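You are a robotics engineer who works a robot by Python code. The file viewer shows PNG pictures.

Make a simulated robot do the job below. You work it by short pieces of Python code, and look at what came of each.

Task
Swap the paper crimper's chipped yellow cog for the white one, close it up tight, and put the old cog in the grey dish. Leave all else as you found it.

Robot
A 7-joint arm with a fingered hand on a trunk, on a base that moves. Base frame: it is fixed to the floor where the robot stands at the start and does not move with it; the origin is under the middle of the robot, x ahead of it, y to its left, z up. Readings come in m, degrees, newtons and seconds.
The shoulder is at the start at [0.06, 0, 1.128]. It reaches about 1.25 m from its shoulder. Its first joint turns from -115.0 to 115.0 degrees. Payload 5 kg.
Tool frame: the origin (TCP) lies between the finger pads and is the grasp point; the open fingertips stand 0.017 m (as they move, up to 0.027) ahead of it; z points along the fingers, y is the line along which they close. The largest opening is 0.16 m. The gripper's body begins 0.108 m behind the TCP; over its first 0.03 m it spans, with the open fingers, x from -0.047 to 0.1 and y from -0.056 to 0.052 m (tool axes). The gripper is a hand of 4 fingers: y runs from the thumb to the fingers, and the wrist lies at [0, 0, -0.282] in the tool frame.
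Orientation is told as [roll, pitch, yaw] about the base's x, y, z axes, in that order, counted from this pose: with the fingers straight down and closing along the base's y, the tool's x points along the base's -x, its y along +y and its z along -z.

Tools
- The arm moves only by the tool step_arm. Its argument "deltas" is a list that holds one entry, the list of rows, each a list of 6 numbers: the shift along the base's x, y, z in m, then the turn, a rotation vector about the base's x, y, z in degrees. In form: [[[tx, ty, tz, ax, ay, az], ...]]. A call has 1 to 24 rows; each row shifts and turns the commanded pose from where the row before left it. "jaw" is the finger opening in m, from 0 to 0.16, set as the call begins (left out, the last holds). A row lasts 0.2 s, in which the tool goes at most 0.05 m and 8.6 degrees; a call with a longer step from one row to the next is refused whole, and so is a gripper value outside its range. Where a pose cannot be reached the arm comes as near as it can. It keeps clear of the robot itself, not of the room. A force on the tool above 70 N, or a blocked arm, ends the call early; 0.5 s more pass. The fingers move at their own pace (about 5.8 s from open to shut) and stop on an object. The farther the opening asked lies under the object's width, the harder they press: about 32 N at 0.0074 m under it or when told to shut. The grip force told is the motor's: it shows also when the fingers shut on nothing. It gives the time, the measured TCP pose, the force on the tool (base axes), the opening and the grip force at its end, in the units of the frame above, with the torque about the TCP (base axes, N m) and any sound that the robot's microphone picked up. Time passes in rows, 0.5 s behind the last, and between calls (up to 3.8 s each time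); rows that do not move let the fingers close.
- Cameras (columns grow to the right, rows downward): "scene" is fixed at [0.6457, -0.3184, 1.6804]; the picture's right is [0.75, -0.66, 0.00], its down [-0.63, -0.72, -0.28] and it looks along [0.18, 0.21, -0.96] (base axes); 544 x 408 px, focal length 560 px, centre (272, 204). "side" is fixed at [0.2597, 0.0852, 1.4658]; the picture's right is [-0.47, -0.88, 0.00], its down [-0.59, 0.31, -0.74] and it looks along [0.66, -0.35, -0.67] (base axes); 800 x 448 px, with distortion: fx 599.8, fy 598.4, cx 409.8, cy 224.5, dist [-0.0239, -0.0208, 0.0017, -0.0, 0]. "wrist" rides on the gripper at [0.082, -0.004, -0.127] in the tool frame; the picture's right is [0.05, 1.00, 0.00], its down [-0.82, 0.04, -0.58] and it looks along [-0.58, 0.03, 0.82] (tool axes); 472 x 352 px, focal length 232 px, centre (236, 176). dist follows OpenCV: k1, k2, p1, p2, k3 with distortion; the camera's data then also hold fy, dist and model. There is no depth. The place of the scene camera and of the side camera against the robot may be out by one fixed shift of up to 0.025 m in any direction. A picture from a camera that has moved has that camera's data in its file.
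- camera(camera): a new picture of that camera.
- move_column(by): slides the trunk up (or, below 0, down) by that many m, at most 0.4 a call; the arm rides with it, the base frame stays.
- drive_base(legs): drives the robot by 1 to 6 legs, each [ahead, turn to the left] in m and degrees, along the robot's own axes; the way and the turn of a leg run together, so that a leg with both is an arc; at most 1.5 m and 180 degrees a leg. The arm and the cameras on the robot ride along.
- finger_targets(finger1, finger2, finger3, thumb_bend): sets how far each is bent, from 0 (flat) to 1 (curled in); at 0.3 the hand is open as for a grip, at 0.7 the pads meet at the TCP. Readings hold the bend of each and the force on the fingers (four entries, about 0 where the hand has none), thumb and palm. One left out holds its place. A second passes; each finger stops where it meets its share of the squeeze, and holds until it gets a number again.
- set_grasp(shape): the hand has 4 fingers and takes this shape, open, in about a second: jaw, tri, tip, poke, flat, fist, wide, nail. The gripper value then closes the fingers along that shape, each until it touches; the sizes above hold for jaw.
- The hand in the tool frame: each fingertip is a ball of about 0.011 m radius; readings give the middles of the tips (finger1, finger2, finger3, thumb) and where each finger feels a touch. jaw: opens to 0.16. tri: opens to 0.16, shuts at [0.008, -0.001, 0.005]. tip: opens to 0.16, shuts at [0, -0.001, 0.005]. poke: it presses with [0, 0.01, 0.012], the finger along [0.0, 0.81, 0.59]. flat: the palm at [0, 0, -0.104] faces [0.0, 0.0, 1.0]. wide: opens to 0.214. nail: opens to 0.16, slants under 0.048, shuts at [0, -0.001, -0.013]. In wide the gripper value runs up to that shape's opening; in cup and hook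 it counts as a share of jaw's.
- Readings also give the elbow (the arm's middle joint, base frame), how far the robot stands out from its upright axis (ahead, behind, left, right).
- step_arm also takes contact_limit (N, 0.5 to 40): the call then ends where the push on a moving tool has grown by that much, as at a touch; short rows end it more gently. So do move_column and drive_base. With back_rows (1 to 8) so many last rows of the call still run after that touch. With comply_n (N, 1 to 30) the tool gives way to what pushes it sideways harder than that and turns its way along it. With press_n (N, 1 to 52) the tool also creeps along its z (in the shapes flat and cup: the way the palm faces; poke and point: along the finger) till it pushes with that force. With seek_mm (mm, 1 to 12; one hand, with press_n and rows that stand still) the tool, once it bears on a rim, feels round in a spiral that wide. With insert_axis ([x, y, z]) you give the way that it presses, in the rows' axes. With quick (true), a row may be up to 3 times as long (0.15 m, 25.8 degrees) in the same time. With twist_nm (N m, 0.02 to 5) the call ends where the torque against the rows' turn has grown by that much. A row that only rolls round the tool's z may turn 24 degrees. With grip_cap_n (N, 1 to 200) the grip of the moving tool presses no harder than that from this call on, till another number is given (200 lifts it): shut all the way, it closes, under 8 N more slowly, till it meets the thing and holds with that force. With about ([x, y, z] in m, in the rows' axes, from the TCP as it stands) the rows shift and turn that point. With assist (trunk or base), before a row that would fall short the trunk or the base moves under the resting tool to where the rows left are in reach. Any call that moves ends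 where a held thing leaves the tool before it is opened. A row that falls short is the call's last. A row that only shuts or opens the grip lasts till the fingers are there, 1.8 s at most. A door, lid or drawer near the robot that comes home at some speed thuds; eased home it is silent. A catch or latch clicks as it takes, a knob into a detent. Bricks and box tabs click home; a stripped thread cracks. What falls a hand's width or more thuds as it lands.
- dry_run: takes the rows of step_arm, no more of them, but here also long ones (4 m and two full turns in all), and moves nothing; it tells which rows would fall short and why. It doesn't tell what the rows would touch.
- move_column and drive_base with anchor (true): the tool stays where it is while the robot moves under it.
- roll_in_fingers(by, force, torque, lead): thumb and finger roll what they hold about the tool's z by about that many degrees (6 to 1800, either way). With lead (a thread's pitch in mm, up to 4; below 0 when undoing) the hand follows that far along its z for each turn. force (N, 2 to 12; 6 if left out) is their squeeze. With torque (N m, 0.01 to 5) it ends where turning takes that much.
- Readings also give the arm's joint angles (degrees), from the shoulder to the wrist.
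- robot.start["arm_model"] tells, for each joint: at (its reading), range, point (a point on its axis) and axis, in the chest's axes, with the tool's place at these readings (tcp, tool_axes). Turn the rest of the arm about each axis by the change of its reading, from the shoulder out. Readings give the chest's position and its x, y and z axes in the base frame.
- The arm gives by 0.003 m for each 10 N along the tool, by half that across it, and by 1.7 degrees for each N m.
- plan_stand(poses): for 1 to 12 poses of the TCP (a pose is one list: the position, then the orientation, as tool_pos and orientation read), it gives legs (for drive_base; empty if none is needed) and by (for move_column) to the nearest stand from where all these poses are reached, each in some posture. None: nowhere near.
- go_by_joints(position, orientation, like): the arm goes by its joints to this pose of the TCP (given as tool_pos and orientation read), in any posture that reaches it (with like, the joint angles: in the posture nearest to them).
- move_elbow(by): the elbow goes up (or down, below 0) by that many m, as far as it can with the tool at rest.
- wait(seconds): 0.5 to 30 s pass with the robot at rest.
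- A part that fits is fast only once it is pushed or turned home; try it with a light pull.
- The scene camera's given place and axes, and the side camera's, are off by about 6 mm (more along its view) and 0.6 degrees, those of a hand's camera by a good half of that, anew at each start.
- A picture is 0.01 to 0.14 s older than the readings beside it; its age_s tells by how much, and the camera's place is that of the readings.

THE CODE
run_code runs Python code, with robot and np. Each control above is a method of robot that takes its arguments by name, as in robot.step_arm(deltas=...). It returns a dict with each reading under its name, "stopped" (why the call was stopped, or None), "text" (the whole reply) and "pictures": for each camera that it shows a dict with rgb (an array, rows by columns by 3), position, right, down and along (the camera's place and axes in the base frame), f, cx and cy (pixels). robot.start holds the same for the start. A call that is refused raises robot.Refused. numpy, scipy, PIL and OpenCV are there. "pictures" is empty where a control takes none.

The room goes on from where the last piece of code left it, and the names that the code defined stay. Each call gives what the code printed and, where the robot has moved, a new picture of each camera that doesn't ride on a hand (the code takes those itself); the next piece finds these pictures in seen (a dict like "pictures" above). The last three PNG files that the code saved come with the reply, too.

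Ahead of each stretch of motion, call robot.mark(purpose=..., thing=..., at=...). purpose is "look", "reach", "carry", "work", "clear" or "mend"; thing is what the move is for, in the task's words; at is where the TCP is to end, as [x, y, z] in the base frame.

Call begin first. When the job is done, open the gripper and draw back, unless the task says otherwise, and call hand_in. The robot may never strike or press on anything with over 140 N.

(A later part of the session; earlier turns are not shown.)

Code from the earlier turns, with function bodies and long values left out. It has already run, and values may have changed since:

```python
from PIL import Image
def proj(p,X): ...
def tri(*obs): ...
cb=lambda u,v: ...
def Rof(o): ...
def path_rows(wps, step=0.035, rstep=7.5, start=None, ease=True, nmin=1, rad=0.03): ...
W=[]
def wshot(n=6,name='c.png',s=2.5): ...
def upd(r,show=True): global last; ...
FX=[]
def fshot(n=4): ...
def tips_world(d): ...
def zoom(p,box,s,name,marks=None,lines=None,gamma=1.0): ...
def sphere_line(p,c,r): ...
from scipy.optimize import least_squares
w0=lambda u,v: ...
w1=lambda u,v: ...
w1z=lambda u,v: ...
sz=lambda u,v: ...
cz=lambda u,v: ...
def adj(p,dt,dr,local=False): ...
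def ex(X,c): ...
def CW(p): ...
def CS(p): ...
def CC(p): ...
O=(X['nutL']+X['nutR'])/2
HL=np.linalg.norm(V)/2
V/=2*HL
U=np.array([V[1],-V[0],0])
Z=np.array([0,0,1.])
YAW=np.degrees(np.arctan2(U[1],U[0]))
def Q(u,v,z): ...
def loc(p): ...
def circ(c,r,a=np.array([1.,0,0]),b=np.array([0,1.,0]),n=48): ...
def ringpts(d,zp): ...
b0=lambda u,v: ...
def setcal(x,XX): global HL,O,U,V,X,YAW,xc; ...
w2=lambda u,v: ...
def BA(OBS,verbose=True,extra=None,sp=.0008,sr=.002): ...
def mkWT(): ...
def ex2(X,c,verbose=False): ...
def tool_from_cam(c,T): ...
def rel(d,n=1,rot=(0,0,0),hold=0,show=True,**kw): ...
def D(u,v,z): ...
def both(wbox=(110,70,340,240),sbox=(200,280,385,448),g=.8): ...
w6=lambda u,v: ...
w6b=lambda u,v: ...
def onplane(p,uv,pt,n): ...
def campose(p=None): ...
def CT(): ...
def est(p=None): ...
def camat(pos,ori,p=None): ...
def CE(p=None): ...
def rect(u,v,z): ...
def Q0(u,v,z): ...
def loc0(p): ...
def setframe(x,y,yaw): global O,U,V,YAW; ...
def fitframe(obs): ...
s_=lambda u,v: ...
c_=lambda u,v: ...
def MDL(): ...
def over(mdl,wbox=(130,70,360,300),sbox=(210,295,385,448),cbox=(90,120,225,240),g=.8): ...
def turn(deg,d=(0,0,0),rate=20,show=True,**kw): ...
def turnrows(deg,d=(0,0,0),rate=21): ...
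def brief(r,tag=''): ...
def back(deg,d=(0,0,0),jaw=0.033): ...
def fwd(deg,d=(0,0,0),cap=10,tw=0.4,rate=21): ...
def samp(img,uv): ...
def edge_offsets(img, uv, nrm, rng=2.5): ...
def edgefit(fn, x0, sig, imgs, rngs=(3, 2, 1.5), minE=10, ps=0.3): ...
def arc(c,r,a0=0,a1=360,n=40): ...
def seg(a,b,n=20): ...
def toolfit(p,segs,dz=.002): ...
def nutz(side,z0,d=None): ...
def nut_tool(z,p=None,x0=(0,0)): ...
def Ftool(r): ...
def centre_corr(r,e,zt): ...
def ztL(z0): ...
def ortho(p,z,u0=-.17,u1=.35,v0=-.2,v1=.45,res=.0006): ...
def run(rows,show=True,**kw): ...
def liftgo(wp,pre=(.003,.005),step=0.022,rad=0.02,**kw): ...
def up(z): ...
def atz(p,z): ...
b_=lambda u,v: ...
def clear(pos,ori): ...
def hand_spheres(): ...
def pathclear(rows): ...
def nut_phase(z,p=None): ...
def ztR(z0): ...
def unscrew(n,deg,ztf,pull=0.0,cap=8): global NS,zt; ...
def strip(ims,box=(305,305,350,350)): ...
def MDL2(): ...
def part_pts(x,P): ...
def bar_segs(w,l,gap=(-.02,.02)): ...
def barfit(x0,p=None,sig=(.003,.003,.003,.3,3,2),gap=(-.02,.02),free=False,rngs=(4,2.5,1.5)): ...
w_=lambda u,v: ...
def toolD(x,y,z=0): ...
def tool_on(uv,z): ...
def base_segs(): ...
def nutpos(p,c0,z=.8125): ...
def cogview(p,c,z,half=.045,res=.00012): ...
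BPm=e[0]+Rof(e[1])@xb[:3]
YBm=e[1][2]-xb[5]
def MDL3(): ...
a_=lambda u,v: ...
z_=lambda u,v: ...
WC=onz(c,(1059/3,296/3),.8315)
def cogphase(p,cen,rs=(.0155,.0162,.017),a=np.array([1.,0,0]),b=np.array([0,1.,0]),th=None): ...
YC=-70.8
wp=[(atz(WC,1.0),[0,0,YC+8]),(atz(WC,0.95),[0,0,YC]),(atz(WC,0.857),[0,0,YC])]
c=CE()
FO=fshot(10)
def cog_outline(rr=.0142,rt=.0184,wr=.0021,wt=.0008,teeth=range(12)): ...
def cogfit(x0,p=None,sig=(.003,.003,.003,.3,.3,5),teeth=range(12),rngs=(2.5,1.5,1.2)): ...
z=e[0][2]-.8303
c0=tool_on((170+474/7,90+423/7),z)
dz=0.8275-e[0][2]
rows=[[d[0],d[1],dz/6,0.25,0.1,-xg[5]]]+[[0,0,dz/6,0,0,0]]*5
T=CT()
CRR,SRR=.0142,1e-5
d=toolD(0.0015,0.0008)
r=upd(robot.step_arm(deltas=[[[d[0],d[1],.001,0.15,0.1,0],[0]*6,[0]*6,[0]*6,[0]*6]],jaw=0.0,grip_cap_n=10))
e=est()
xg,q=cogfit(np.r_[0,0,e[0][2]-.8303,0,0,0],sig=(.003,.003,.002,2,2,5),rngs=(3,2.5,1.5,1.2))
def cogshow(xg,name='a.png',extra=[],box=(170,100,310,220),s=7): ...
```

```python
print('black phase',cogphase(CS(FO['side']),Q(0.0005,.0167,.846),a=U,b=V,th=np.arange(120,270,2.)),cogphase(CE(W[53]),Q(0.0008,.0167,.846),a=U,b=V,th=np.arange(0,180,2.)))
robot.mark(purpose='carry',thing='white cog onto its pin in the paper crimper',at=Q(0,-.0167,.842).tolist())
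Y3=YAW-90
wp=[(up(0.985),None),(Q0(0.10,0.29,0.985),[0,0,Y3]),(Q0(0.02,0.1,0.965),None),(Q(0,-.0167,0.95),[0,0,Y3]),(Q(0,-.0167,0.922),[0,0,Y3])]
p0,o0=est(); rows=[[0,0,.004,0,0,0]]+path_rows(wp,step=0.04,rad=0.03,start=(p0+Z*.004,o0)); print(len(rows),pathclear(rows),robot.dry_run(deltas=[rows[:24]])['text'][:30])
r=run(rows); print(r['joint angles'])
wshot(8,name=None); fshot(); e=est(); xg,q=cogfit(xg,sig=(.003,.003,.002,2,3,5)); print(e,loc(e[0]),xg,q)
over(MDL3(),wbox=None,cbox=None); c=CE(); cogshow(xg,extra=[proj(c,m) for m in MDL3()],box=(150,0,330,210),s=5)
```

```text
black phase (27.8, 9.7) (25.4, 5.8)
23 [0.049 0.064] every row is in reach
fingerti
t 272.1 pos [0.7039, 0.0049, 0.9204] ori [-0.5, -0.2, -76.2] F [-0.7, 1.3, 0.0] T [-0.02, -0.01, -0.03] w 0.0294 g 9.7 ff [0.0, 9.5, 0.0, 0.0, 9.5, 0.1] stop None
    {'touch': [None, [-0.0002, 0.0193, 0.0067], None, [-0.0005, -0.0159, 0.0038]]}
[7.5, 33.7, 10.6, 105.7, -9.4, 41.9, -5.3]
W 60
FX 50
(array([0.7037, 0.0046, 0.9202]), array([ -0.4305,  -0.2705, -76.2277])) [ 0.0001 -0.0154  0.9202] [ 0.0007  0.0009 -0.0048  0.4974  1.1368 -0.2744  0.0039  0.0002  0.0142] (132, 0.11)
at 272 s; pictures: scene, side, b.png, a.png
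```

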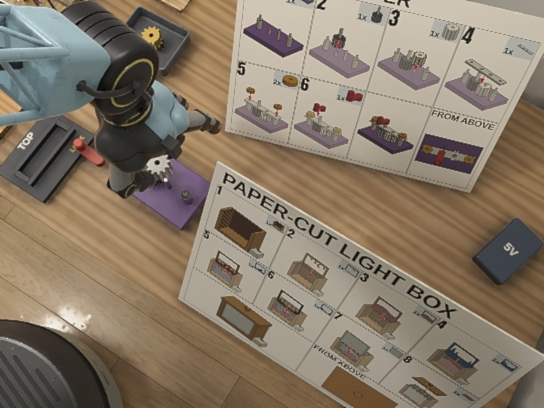

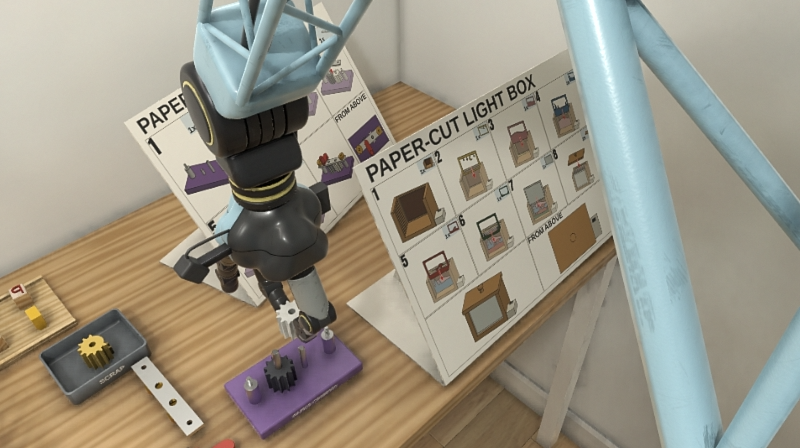

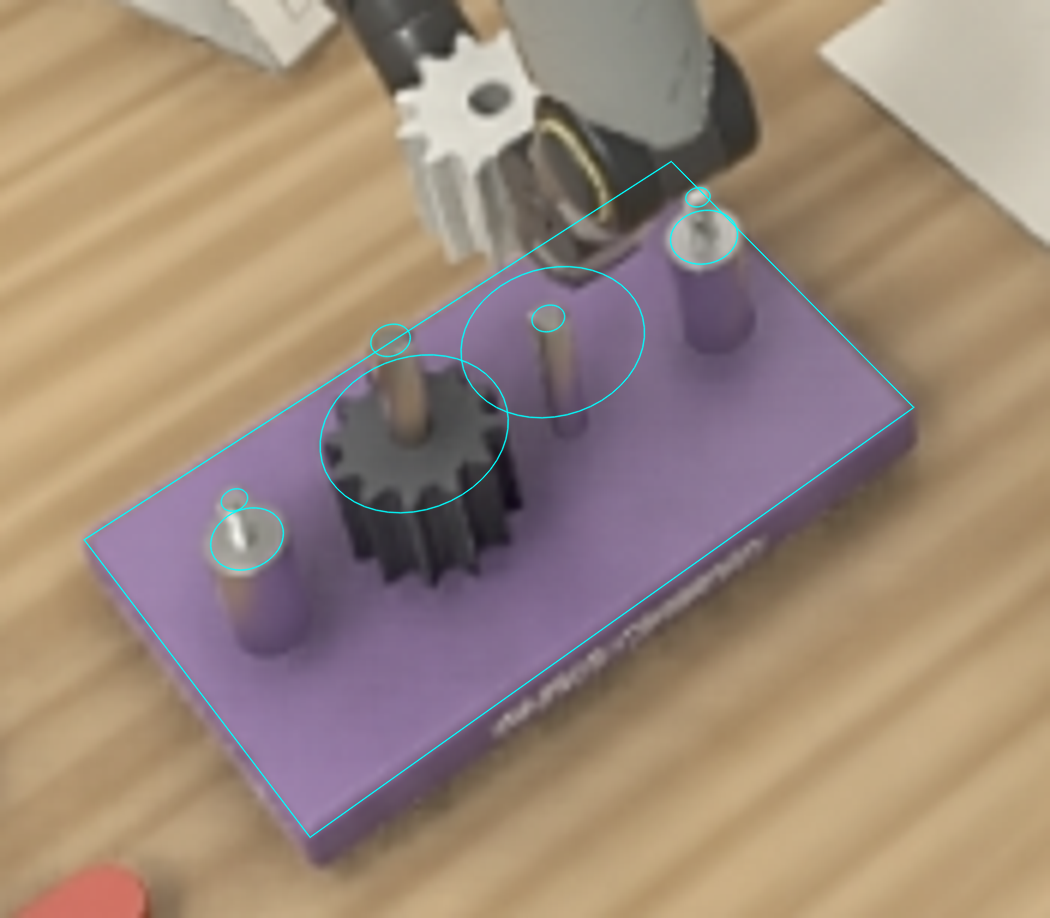

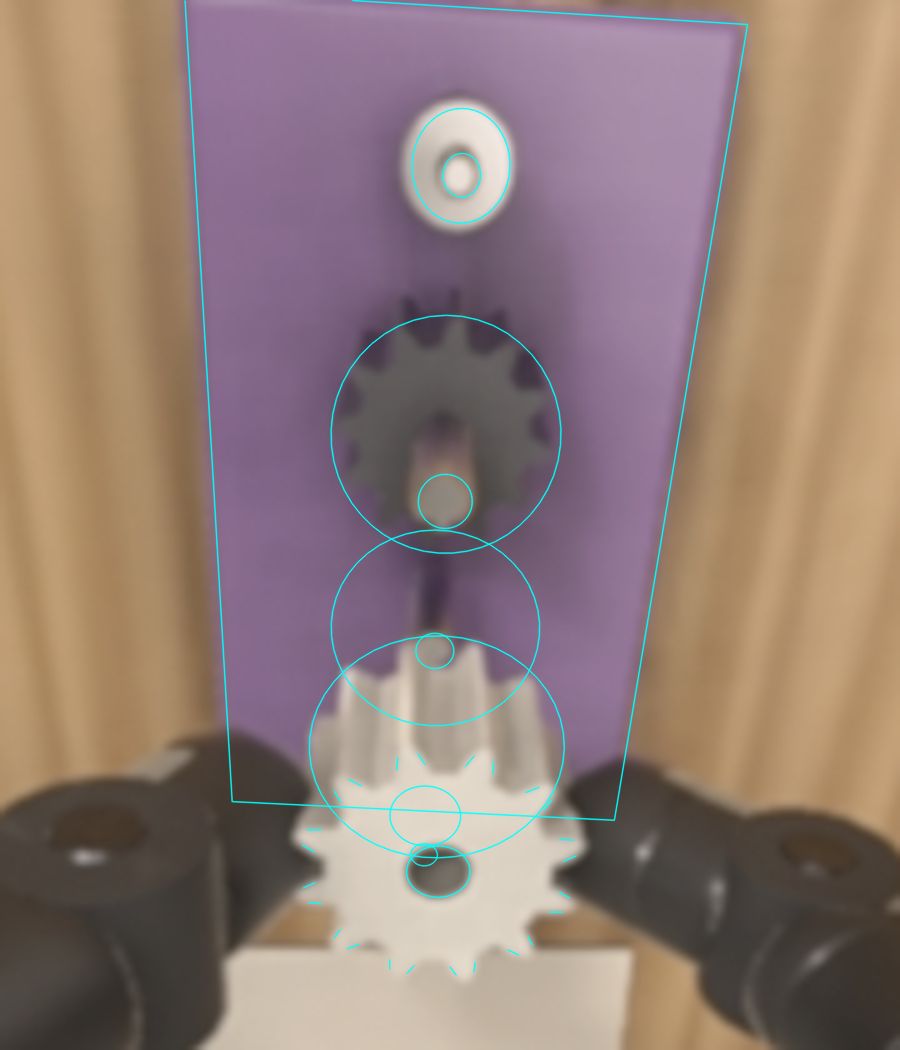

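```python
def crimp_segs(which='fbrP'):
    S={'f':seg(Q(-.044,-.035,.8155),Q(-.044,.066,.8155),40),'b':seg(Q(.044,-.035,.8155),Q(.044,.066,.8155),40),
       'P':circ(Q(0,HL,.849),PR,n=40),'l':seg(Q(-.038,.074,.8155),Q(.038,.074,.8155),20),'r':seg(Q(-.03,-.074,.816),Q(.03,-.074,.816),20)}
    return [S[k] for k in which]
PR=.0079
def toolfit(p,segs,dz=.0008):
    pos,ori=est(p)
    f=lambda x:[('w',proj(camat(pos+x[:3],ori+x[3:]),s)) for s in segs]
    x,q=edgefit(f,np.zeros(6),[.004,.004,dz*2,.15,.15,.3],{'w':p['rgb']},rngs=(4,2.5,1.5)); return pos+x[:3],ori+x[3:],q
for i in (51,52,53):
    pos,ori,q=toolfit(W[i],crimp_segs('fbP')); 
    z0=pos[2]-.8465 if i<53 else -.0014
    x,q2=cogfit(np.r_[0,-.002 if i>51 else 0,z0,0,0,0],W[i],sig=(.003,.003,.001,.5,.5,5),teeth=range(1,7),rngs=(3,2.5,1.5,1.2))
    print(i,loc(est(W[i])[0]),loc(pos),ori,q,'cog',x[:6],q2,loc(pos+Rof(ori)@x[:3]))
pos,ori,q=toolfit(W[-1],crimp_segs('fbP')); print(loc(pos),ori,q)
bot=lambda pos,ori,xg: pos+Rof(ori)@part_pts(np.r_[xg[:3],.16,.3,0],[[0,0,-.029]])[0]
print(loc(bot(pos,ori,xg)))
Image.fromarray(np.hstack([zoom(W[i],(200,115,275,200),9,None) for i in (59,60)])).save('b.png')
```

```text
51 [ 0.0013 -0.0183  0.8697] [-0.0003 -0.0195  0.8653] [  1.0746   3.216  -76.1216] (113, 0.17) cog [-0.0011 -0.0002  0.0186 -0.0175 -0.016  -2.5725] (31, 0.11) [-0.0002 -0.0195  0.8466]
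52 [ 0.0029 -0.0163  0.8451] [ 0.0012 -0.0158  0.842 ] [  1.2026   2.3068 -76.3337] (102, 0.26) cog [-0.     -0.0023 -0.0043  0.1333  0.1202 -1.4952] (72, 0.09) [-0.0013 -0.016   0.8463]
53 [ 0.0024 -0.0169  0.8631] [ 0.0011 -0.0174  0.8594] [  1.2956   3.1263 -76.0234] (113, 0.19) cog [-0.0015 -0.0019 -0.0018  0.0564  0.3904 -1.2351] (77, 0.09) [-0.0009 -0.019   0.861 ]
[-0.0006 -0.0155  0.9197] [  0.7196  -0.1985 -76.0527] (117, 0.12)
[ 0.0005 -0.0148  0.8956]
at 272 s; pictures: b.png
```

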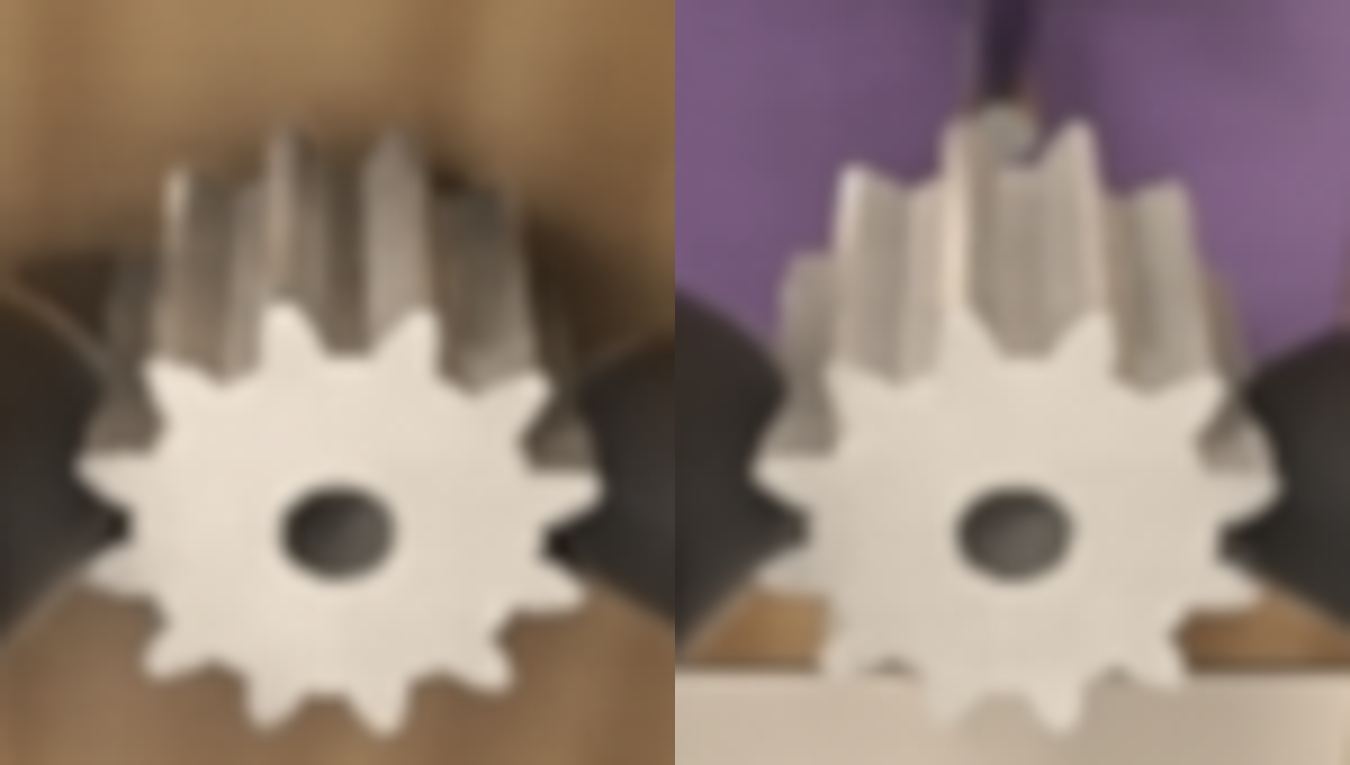

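```python
def edgefit(fn,x0,sig,imgs,rngs=(3,2,1.5),minE=10,ps=.3):
    x0=np.array(x0,float); x=x0.copy(); sig=np.array(sig,float); imgs={k:np.asarray(v,float) for k,v in imgs.items()}
    for rng in rngs:
        T=[]
        for k,uv in fn(x):
            tg=np.gradient(uv,axis=0); nr=np.c_[tg[:,1],-tg[:,0]]; nr/=np.linalg.norm(nr,axis=1)[:,None]
            off,e=edge_offsets(imgs[k],uv,nr,rng); h,w=imgs[k].shape[:2]
            ok=(e>minE)&(uv[:,0]>3)&(uv[:,0]<w-3)&(uv[:,1]>3)&(uv[:,1]<h-3)
            T.append((uv+off[:,None]*nr,nr,ok))
        raw=lambda y:np.concatenate([(((uv-t)*nr).sum(1))[ok] for (k,uv),(t,nr,ok) in zip(fn(y),T)])
        def res(y):
            r=raw(y)/ps; return np.r_[np.sign(r)*1.5*np.sqrt(np.log1p((r/1.5)**2)),3*(y-x0)/sig]
        x=least_squares(res,x,x_scale=sig).x
    rr=raw(x)
    return x,(len(rr),round(float(np.median(np.abs(rr))),2))
def postfit(p,side=1,z=.849):
    pos,ori=est(p)
    f=lambda x:[('w',proj(camat(pos+[x[0],x[1],0],ori),circ(Q(0,side*HL,z),x[2],n=40)))]
    x,q=edgefit(f,[0,0,PR],[.01,.01,.001],{'w':p['rgb']},rngs=(4,2.5,1.5)); return pos+[x[0],x[1],0],ori,(round(x[2],5),q)
def discfit(c,cen,r,sr=.0003,rngs=(2,1.5,1.2),minE=6):
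    x,q=edgefit(lambda x:[('w',proj(c,circ([x[0],x[1],cen[2]],x[2],n=30)))],[cen[0],cen[1],r],[.004,.004,sr],{'w':c['rgb']},rngs=rngs,minE=minE); return np.array([x[0],x[1],cen[2]]),(round(x[2],5),q)
for i in (51,52,53,60):
    pos,ori,q=postfit(W[i]); c=camat(pos,ori,W[i]); print(i,loc(est(W[i])[0]),loc(pos),q)
    if i!=53: pin,q=discfit(c,Q(0,-.0167,.8555),.0033); print('   pin',loc(pin),q)
    if i<60:
        z0=pos[2]-.8465 if i<53 else -.0014
        x,q2=cogfit(np.r_[0,-.002 if i>51 else 0,z0,0,0,0],W[i],sig=(.003,.003,.001,.5,.5,5),teeth=range(1,7),rngs=(3,2.5,1.5,1.2)); print('   cog',x[:3],loc(pos+Rof(ori)@x[:3]))
ps=CS(FX[-1]['side'])
h,q=discfit(ps,pos+Rof(ori)@xg[:3],.0039); uvs=proj(ps,h); uvw=proj(CT(),xg[:3]); Xh,e_=tri((ps,uvs),(c,uvw)); print('hole',loc(Xh),(Xh-pos)@Rof(ori),e_,q)
ps=CS(FO['side']); pc=CC(FO['scene'])
for nm,v,z,r_ in (('postL',HL,.849,PR),('postR',-HL,.849,PR),('pin',-.0167,.8555,.0033),('shaft',.0167,.879,.0038)):
    a,qa=discfit(ps,Q(0,v,z),r_); b,qb=discfit(pc,Q(0,v,z),r_); print(nm,loc(a),qa,loc(b),qb,loc(tri((ps,proj(ps,a)),(pc,proj(pc,b)))[0]))
```

```text
51 [ 0.0013 -0.0183  0.8697] [ 0.0002 -0.0184  0.8697] (np.float64(0.00782), (40, 0.1))
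   pin [-0.0001 -0.0169  0.8555] (np.float64(0.00296), (30, 0.14))
   cog [ 0.0009 -0.0002  0.0228] [ 0.     -0.0176  0.8469]
52 [ 0.0029 -0.0163  0.8451] [ 0.0016 -0.016   0.8451] (np.float64(0.00779), (40, 0.06))
   pin [-0.0008 -0.0163  0.8555] (np.float64(0.00337), (27, 0.17))
   cog [-0.0014 -0.0022 -0.0022] [-0.0006 -0.0175  0.8473]
53 [ 0.0024 -0.0169  0.8631] [ 0.0015 -0.0167  0.8631] (np.float64(0.00778), (40, 0.09))
   cog [-0.0016 -0.0019 -0.0016] [-0.0004 -0.0184  0.8647]
60 [ 0.0001 -0.0154  0.9202] [ 0.0005 -0.0154  0.9202] (np.float64(0.00783), (40, 0.05))
   pin [-0.0001 -0.0168  0.8555] (np.float64(0.00335), (21, 0.13))
hole [ 0.0016 -0.0148  0.9253] [ 0.0006  0.001  -0.0051] [0.0002, 0.0002] (np.float64(0.00403), (30, 0.06))
postL [0.0005 0.0553 0.849 ] (np.float64(0.0079), (29, 0.17)) [0.0005 0.055  0.849 ] (np.float64(0.00803), (30, 0.08)) [0.0006 0.0552 0.8487]
postR [-0.     -0.0548  0.849 ] (np.float64(0.00783), (27, 0.11)) [-0.0003 -0.055   0.849 ] (np.float64(0.00799), (30, 0.07)) [-0.0002 -0.0549  0.849 ]
pin [ 0.0007 -0.0169  0.8555] (np.float64(0.00302), (30, 0.11)) [-0.0001 -0.0167  0.8555] (np.float64(0.00344), (30, 0.06)) [ 0.     -0.0168  0.8561]
shaft [0.0003 0.0168 0.879 ] (np.float64(0.00353), (30, 0.11)) [0.0003 0.0166 0.879 ] (np.float64(0.00381), (30, 0.13)) [0.0004 0.0167 0.8788]
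at 272 s; pictures: none, as the robot has not moved
```

```python
a,b=Q(.00055,.0552,0),Q(-.0002,-.0549,0); m=(a+b)/2; dv=a-b; setframe(m[0],m[1],np.degrees(np.arctan2(-dv[0],dv[1]))); PR=.0078; HL=.05505; print(O,YAW)
GT=np.array([0.0005,0.0009,-0.0048]); ORI=[0.1,0.45,-72.9]
def cog_err():
    pos,ori,q=postfit(W[-1]); x,q2=cogfit(xg,sig=(.003,.003,.001,1,1,5)); top=GT+(x[:3]-xg[:3])
    R=Rof(ori); ax=R@Rof([0.08,0.55,-71.1]).T@Z
    b=pos+R@top-ax*.029; print('tool',loc(pos),ori,'cog bottom',loc(b),'inhand',x[:6]); return Q(0,-.0169,b[2])-b,pos,ori
d,pos,ori=cog_err()
tgt=Q(0,-.0169,0)-Rof(ORI)@GT; tgt[2]=0.8835
r=run(path_rows([(tgt,ORI)],step=.01,start=(pos,ori)))
wshot(name=None); fshot(); d,pos,ori=cog_err(); print(d)
c=camat(pos,ori); cogshow(xg,extra=[proj(c,m) for m in MDL3()],box=(150,0,330,210),s=4)
```

```text
[0.7    0.0198 0.    ] 13.64668257791167
tool [ 0.001  -0.0153  0.9202] [ -0.4305  -0.2705 -76.2277] cog bottom [ 0.0017 -0.0152  0.896 ] inhand [ 0.0007  0.0009 -0.0049  0.5172  1.1409 -0.2651]
t 273.7 pos [0.7026, 0.0043, 0.8864] ori [0.1, 0.6, -72.9] F [-0.2, -0.1, 0.8] T [0.0, -0.02, 0.0] w 0.0294 g 9.9 ff [0.0, 9.4, 0.1, 0.0, 9.5, 0.0] stop None
    {'touch': [None, [-0.0002, 0.0197, 0.0062], None, [-0.0002, -0.0158, 0.0046]]}
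W 61
FX 51
tool [-0.0018 -0.0166  0.8868] [  0.1593   0.5494 -72.9652] cog bottom [-0.001  -0.0161  0.8628] inhand [ 0.0007  0.0009 -0.005   0.5762  0.7208 -0.248 ]
[ 0.0011 -0.0006  0.    ]
at 274 s; pictures: scene, side, a.png
```

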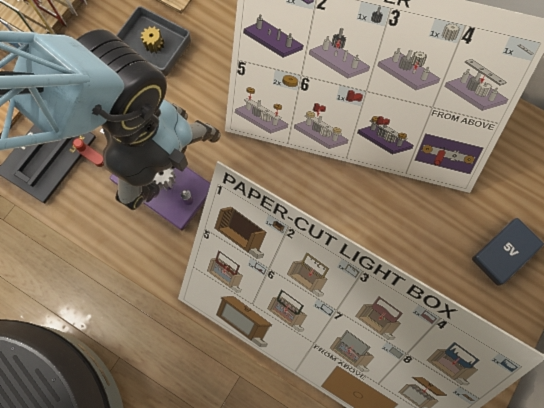

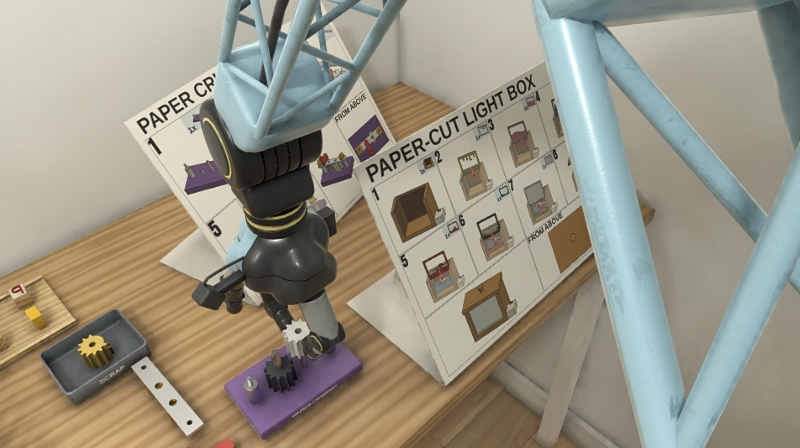

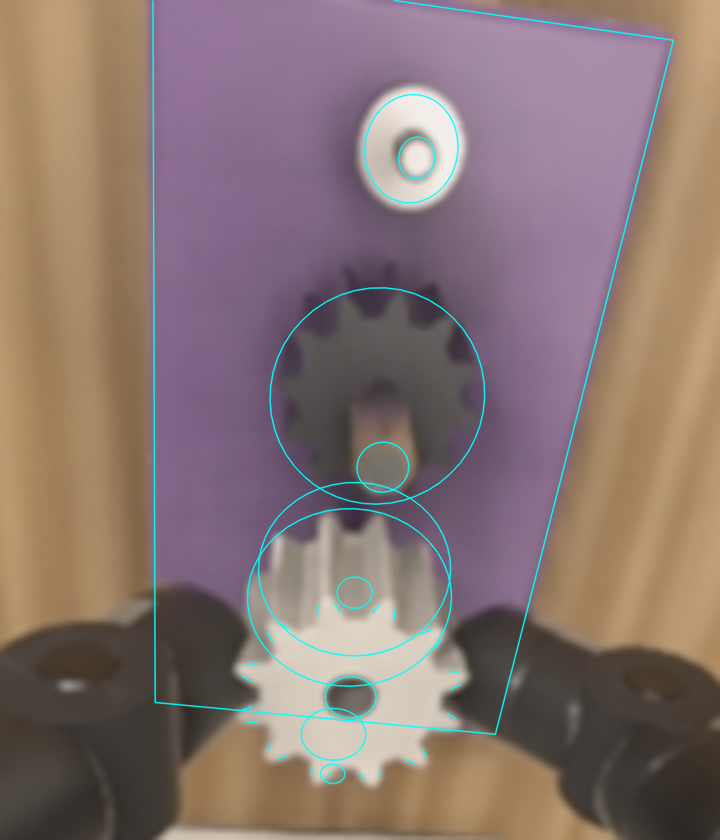

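```python
r=upd(robot.step_arm(deltas=[[[d[0],d[1],-.0025,0,0,0],[0,0,-.0025,0,0,0]]],contact_limit=2.5))
wshot(name=None); d,pos,ori=cog_err(); print(d)
```

```text
t 274.4 pos [0.703, 0.0032, 0.8813] ori [0.1, 0.6, -72.9] F [-0.6, -0.1, -0.6] T [0.01, 0.01, 0.04] w 0.0297 g 9.6 ff [0.0, 9.4, 0.0, 0.0, 9.5, 0.0] stop None
    {'touch': [None, [-0.0001, 0.0191, 0.0062], None, [-0.0006, -0.0168, 0.0042]]}
W 62
tool [-0.0009 -0.0174  0.8811] [  0.1501   0.5884 -73.0074] cog bottom [-0.     -0.0168  0.8571] inhand [ 0.0007  0.0009 -0.005   0.6834  0.7127 -0.1962]
[ 0.     -0.0001  0.    ]
at 274 s; pictures: scene, side
```

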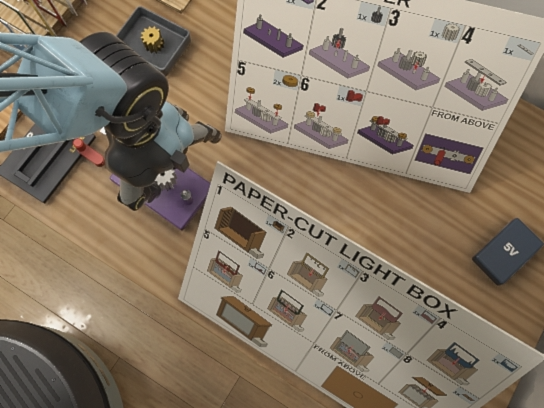

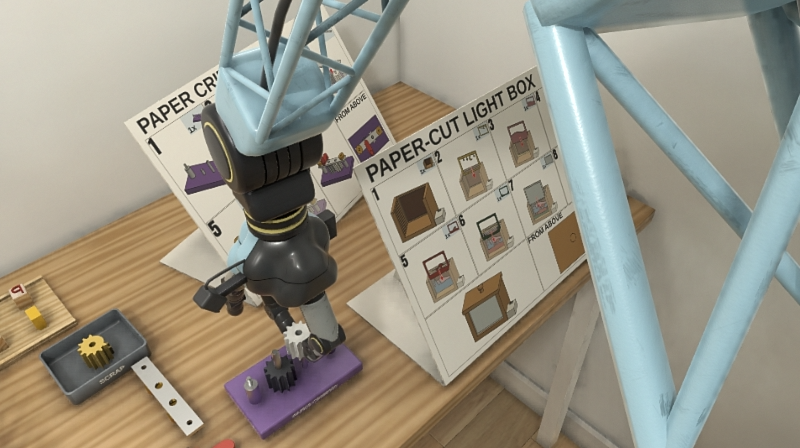

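```python
r=upd(robot.step_arm(deltas=[[[0,0,-.002,0,0,0]]*4],contact_limit=2.5))
wshot(name=None); fshot(); d,pos,ori=cog_err(); print(d)
c=camat(pos,ori); cogshow(xg,box=(170,50,310,210),s=6)
```

```text
t 275.4 pos [0.7036, 0.0026, 0.8795] ori [0.1, 0.6, -72.9] F [1.1, 1.7, -0.7] T [-0.01, -0.03, 0.0] w 0.0297 g 10.2 ff [0.1, 10.2, 0.1, 0.0, 9.6, 0.1] stop stopped in row 2: the force on the tool changed by as much as was asked; the commanded pose now lies on the row's line, as far along as the tool got
    {'touch': [None, [0.0, 0.0189, 0.0067], None, [-0.0002, -0.0159, 0.0039]], 'stopped in row 2': "the force on the tool changed by as much as was asked; the commanded pose now lies on the row's line, as far along as the tool got"}
W 63
FX 52
tool [-0.0007 -0.0175  0.8795] [  0.1511   0.5508 -72.9778] cog bottom [ 0.0002 -0.0174  0.8552] inhand [ 0.0003  0.0009 -0.0048  0.3973  1.3721 -0.1225]
[-0.0003  0.0005  0.    ]
at 275 s; pictures: scene, side, a.png
```

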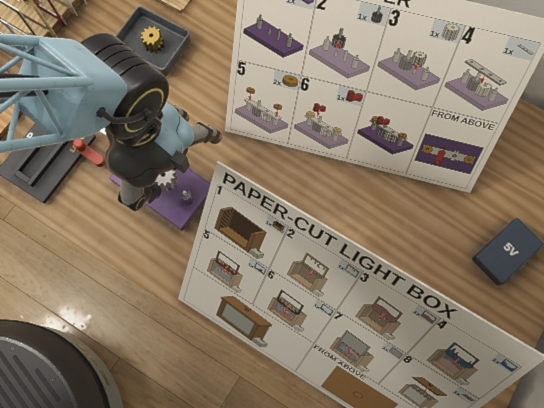

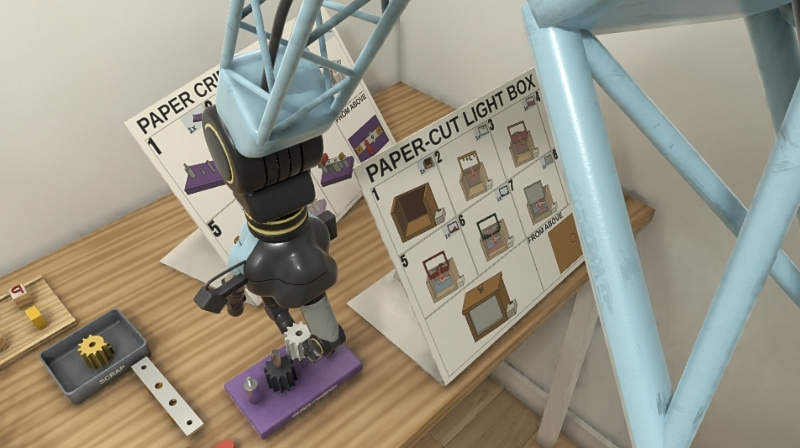

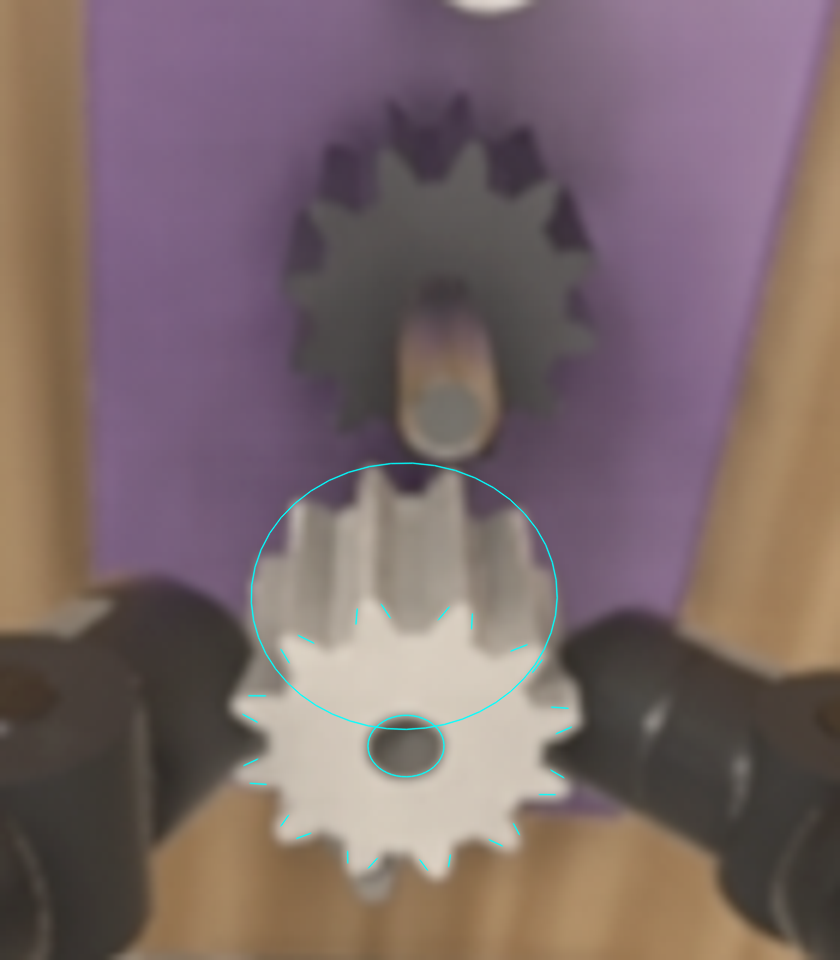

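```python
r=upd(robot.step_arm(deltas=[[[.0002,.0006,-.002,0,0,0]]+[[0,0,-.002,0,0,0]]*6],contact_limit=4.5))
wshot(name=None); fshot(); d,pos,ori=cog_err(); print(d)
c=camat(pos,ori); cogshow(xg,box=(170,50,310,210),s=6)
```

```text
t 277.2 pos [0.7044, 0.003, 0.8671] ori [0.1, 0.6, -72.9] F [-1.5, 0.7, 0.1] T [0.0, 0.05, 0.03] w 0.0297 g 10.4 ff [0.0, 9.6, 0.1, 0.0, 10.6, 0.0] stop None
    {'touch': [None, [-0.0008, 0.0191, 0.0061], None, [-0.0013, -0.0168, 0.0044]]}
W 64
FX 53
tool [-0.0003 -0.0173  0.8667] [  0.1161   0.5357 -72.9395] cog bottom [ 0.0006 -0.0173  0.8423] inhand [ 0.0002  0.0009 -0.0047  0.6157  1.3259 -0.109 ]
[-0.0006  0.0003  0.    ]
at 277 s; pictures: scene, side, a.png
```

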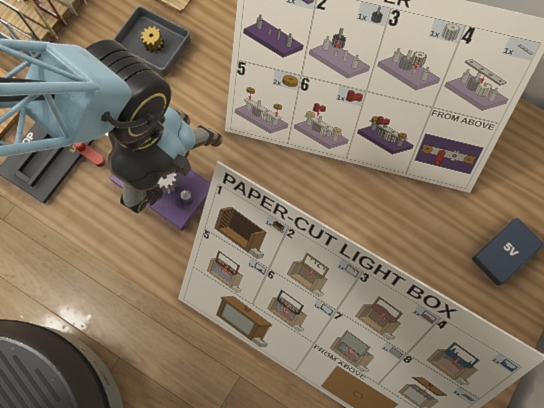

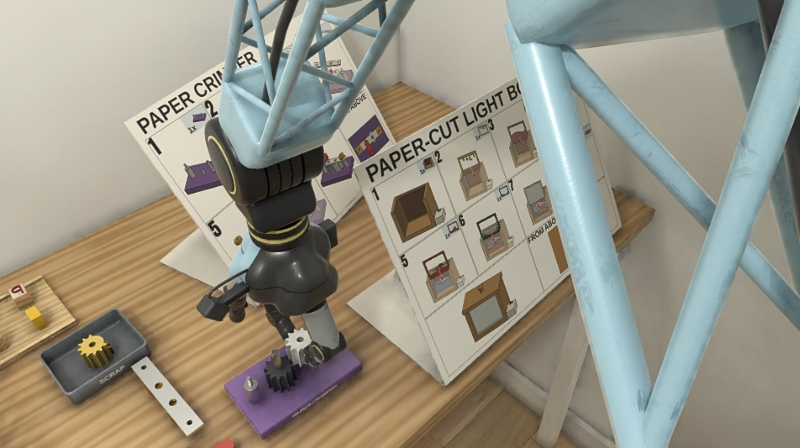

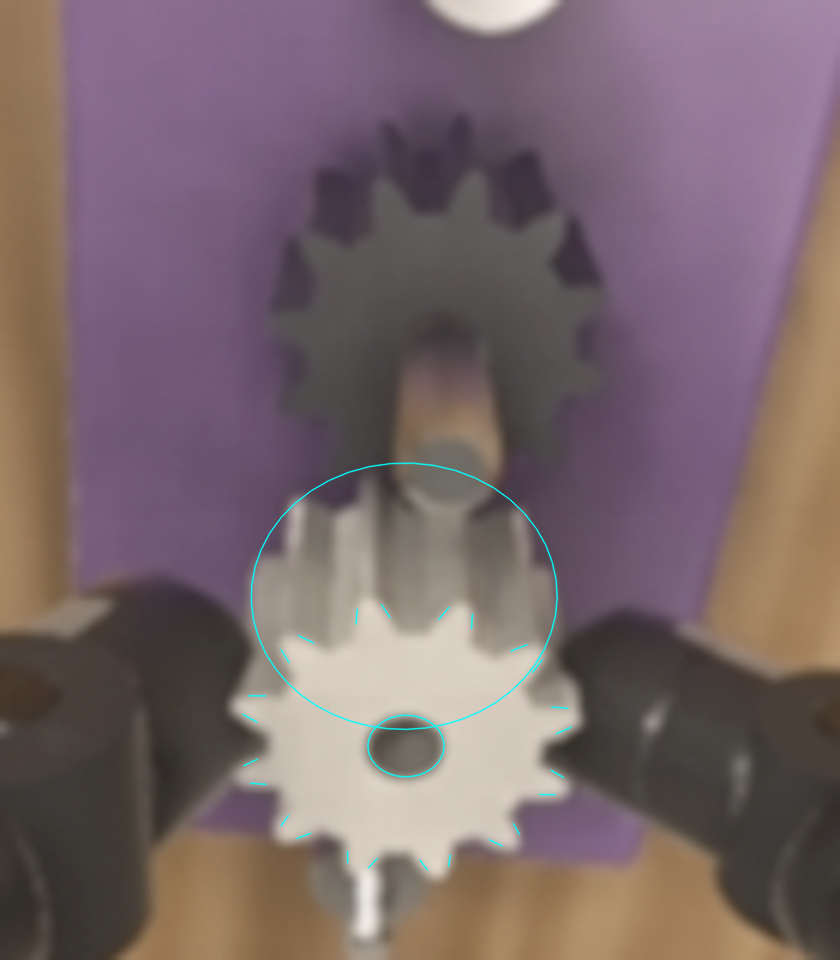

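```python
r=upd(robot.step_arm(deltas=[[[-.0004,.0003,-.004,0,0,0]]+[[0,0,dz,0,0,0] for dz in (-.005,-.005,-.004,-.003,-.002,-.002,-.0015)]],contact_limit=5))
wshot(name=None); fshot(); d,pos,ori=cog_err(); print(d)
c=camat(pos,ori); cogshow(xg,box=(170,50,310,210),s=6)
```

```text
t 279.5 pos [0.7041, 0.0039, 0.8437] ori [0.2, 0.6, -72.9] F [-0.9, -0.3, 2.5] T [-0.04, -0.02, 0.01] w 0.0299 g 9.9 ff [0.0, 10.6, 0.1, 0.1, 11.5, 0.0] stop stopped in row 8: the force on the tool changed by as much as was asked; the commanded pose now lies on the row's line, as far along as the tool got
    {'touch': [None, [0.0008, 0.0195, 0.0053], None, [-0.0001, -0.0173, 0.0046]], 'stopped in row 8': "the force on the tool changed by as much as was asked; the commanded pose now lies on the row's line, as far along as the tool got"}
W 65
FX 54
tool [-0.0001 -0.0167  0.8436] [  0.1871   0.5409 -72.9815] cog bottom [ 0.0006 -0.0163  0.8198] inhand [ 0.0006  0.0007 -0.0052  0.5224  0.38   -0.053 ]
[-0.0005 -0.0007  0.    ]
at 279 s; pictures: scene, side, a.png
```

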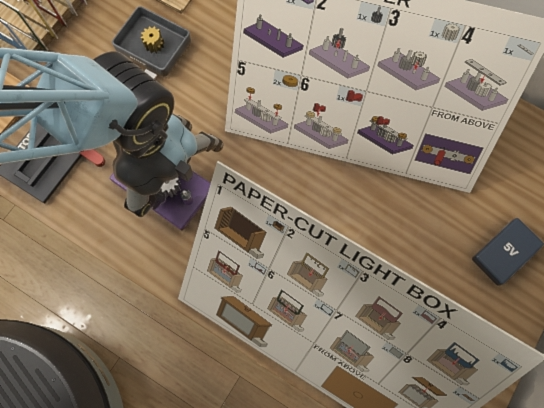

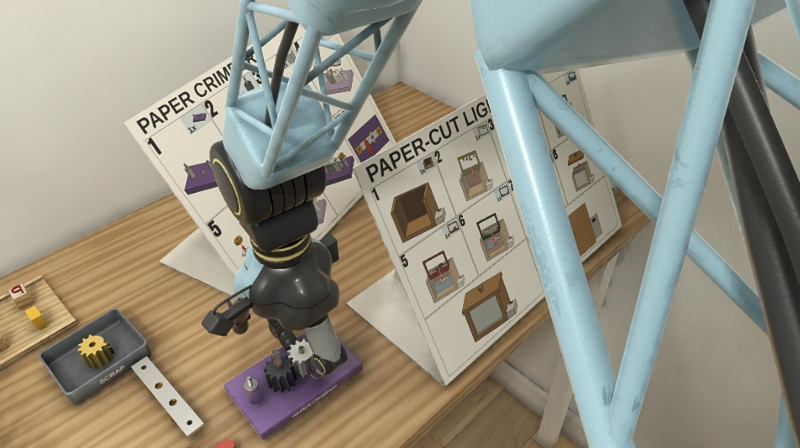

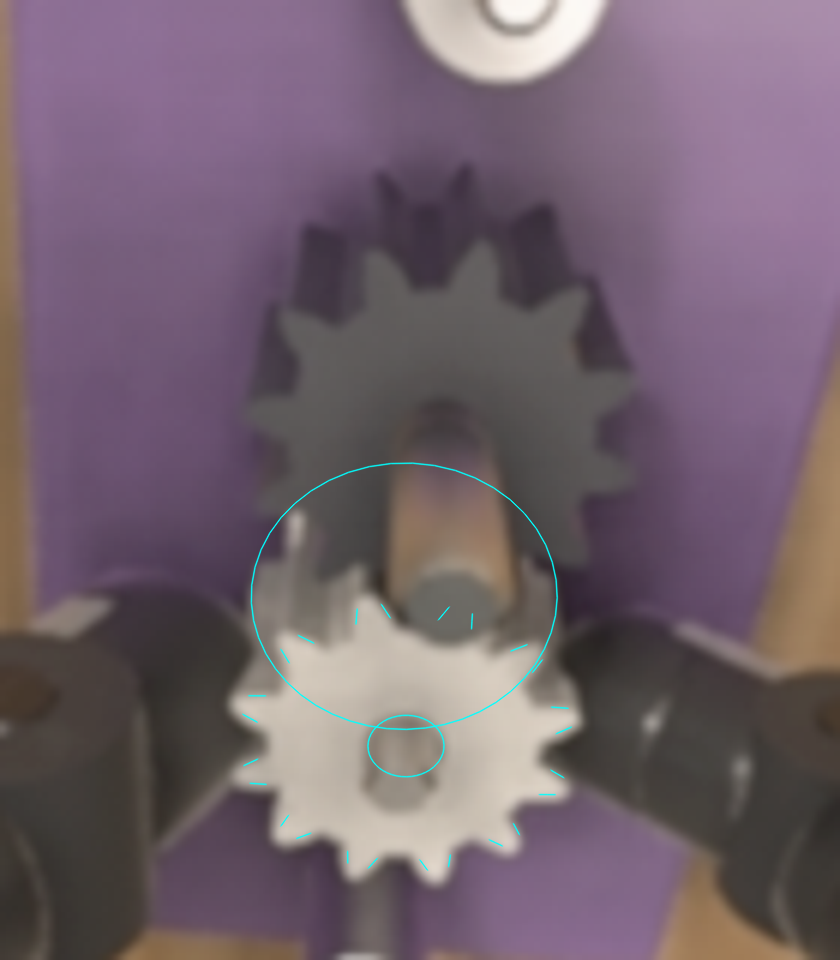

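```python
robot.mark(purpose='clear',thing='white cog',at=up(0.91).tolist())
r=upd(robot.step_arm(deltas=[[[0]*6,[0,0,.004,0,0,0]]],jaw=0.048))
robot.mark(purpose='reach',thing='top bar of the paper crimper',at=atz(BPm,0.8218).tolist())
wp=[(up(0.918),[0,0,-72]),(atz(Q0(0.07,0.10,0),0.918),[0,0,-5]),(atz(BPm,0.875),[0,0,YBm]),(atz(BPm,0.832),[0,0,YBm])]
rows=path_rows(wp,step=0.022,rstep=8.,rad=0.02,start=est()); print(len(rows),pathclear(rows))
r=run(rows,jaw=0.044); wshot(name=None); fshot(8); e=est(); print(e,loc0(e[0]))
xb,q=barfit([0.0,0,e[0][2]-.816,0,0,0],gap=(-.025,.03)); print(xb,q)
Image.fromarray(np.hstack([zoom(d['side'],(255,325,335,400),10,None,gamma=.8) for d in (FX[43],FX[-1])])).save('b.png'); zoom(W[-1],(120,0,352,260),3,'a.png');
```

```text
t 281.4 pos [0.7035, 0.0029, 0.8466] ori [0.1, 0.6, -72.9] F [0.7, 0.1, 0.2] T [0.03, -0.02, -0.01] w 0.0478 g 0.0 ff [0.0, 0.1, 0.0, 0.0, 0.0, 0.0] stop None
19 [0.048 0.028]
t 285.7 pos [0.7455, 0.1704, 0.8345] ori [0.2, 0.3, 18.6] F [0.9, 0.4, -0.6] T [-0.03, 0.04, -0.02] w 0.0441 g 0.1 ff [0.0, 0.0, 0.1, 0.0, 0.1, 0.0] stop None
W 66
FX 55
(array([0.7454, 0.1699, 0.8356]), array([ 0.2739,  0.1839, 18.5904])) [0.0945 0.1333 0.8356]
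[ 0.0007 -0.0009  0.019  -0.0034 -0.5683  0.0679  0.0113  0.068 ] (118, 0.11)
at 286 s; pictures: scene, side, b.png, a.png
```

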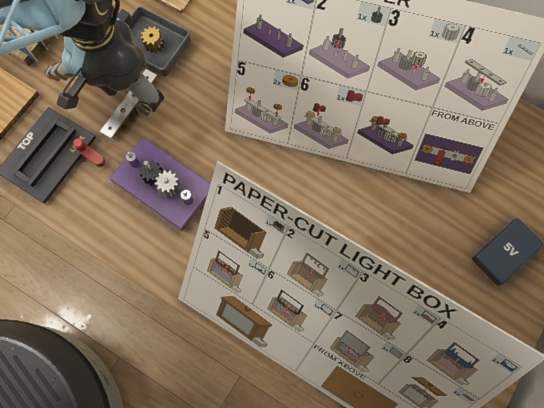

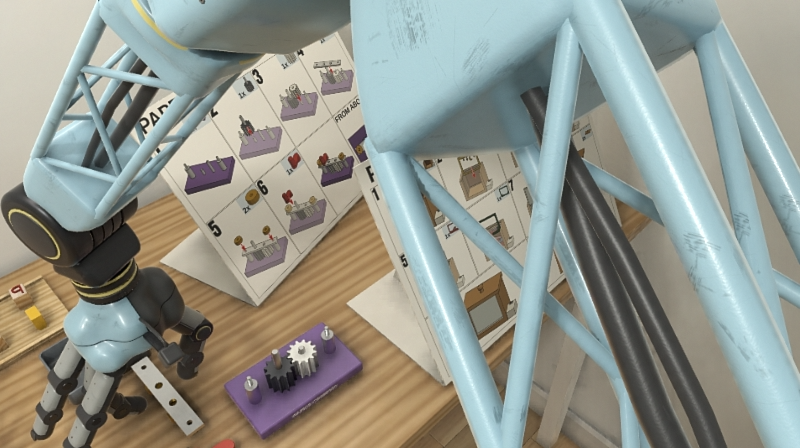

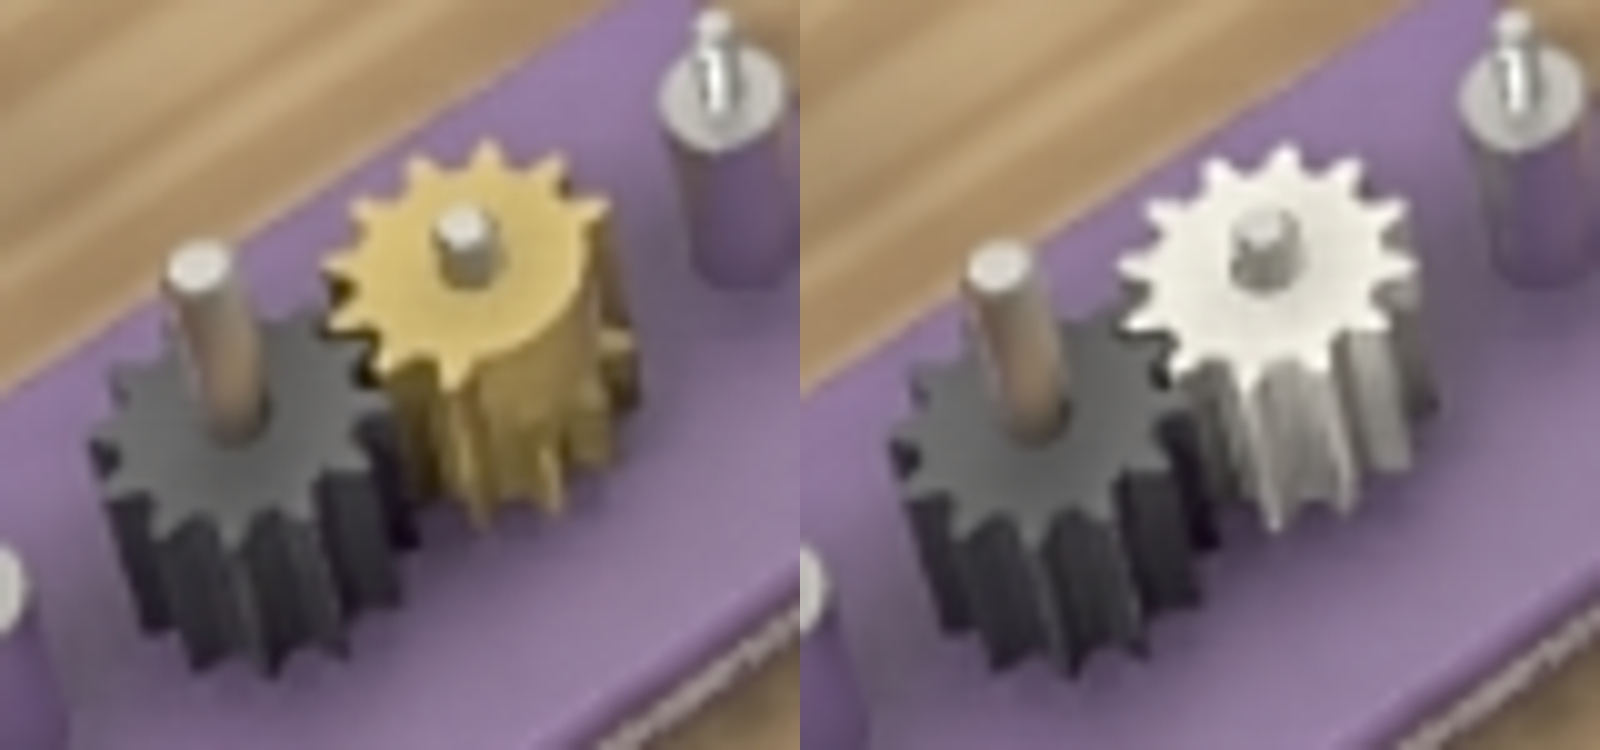

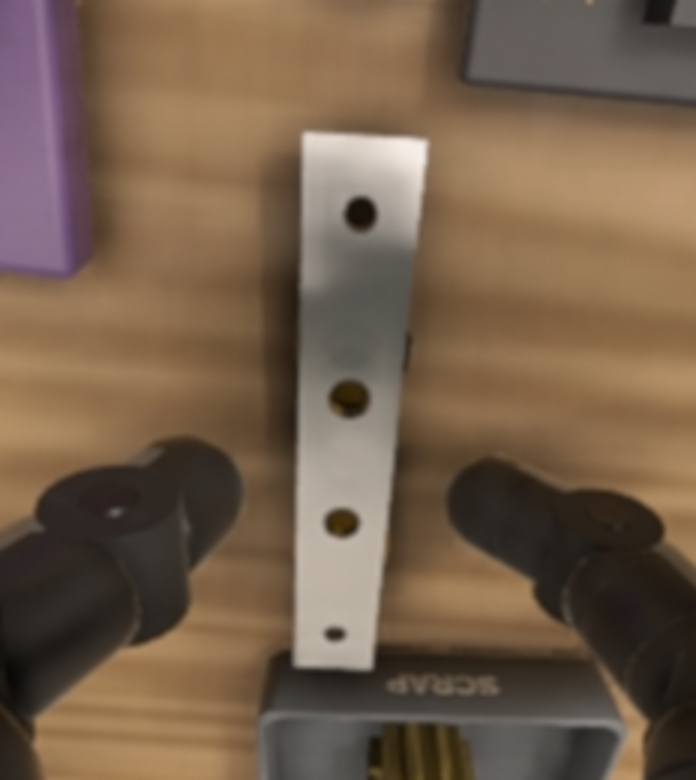

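```python
d=toolD(xb[0],xb[1]+.0001); dz=-(xb[2]-0.0052)
r=upd(robot.step_arm(deltas=[[[d[0],d[1],dz/3,-.25,-.2,0]]+[[0,0,dz/3,0,0,0]]*2],jaw=0.03,contact_limit=3))
wshot(name=None); e=est(); xb,q=barfit([0.0,0,0.0052,0,0,0],gap=(-.025,.03)); print(e,xb,q)
d=toolD(xb[0],xb[1]+.0001,xb[2]-.0052); d*=np.linalg.norm(d)>.0007
r=upd(robot.step_arm(deltas=[[[*d,0,0,0]]+[[0]*6]*3],jaw=0.0,grip_cap_n=10))
wshot(name=None); e=est(); xb,q=barfit([0.0,0,0.0052,0,0,0],gap=(-.025,.03)); print(e,xb,q); zoom(W[-1],(120,0,352,260),3,'a.png');
```

```text
t 286.8 pos [0.7446, 0.1686, 0.8215] ori [-0.2, -0.1, 18.5] F [0.3, 0.1, -0.3] T [0.03, 0.01, 0.0] w 0.0306 g 0.0 ff [0.0, 0.0, 0.1, 0.0, 0.0, 0.0] stop None
W 67
(array([0.7445, 0.1685, 0.8219]), array([-0.193 , -0.1186, 18.5341])) [-0.0015 -0.0003  0.0061 -0.0119 -0.4634  0.0993  0.0113  0.068 ] (118, 0.11)
t 288.1 pos [0.7461, 0.1691, 0.8214] ori [-0.2, -0.1, 18.5] F [-0.4, 0.6, -0.2] T [0.02, 0.01, -0.01] w 0.0171 g 9.8 ff [0.0, 9.3, 0.0, 0.0, 9.4, 0.1] stop None
    {'mean force': [0.26, 0.13, 0.39], 'touch': [None, [-0.0009, 0.0116, 0.0065], None, [0.0001, -0.0098, 0.0045]]}
W 68
(array([0.7461, 0.1686, 0.821 ]), array([-0.1779, -0.1271, 18.4989])) [-0.0008  0.0002  0.0044  0.0071 -0.4028 -0.0504  0.0113  0.068 ] (118, 0.11)
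at 288 s; pictures: scene, side, a.png
```

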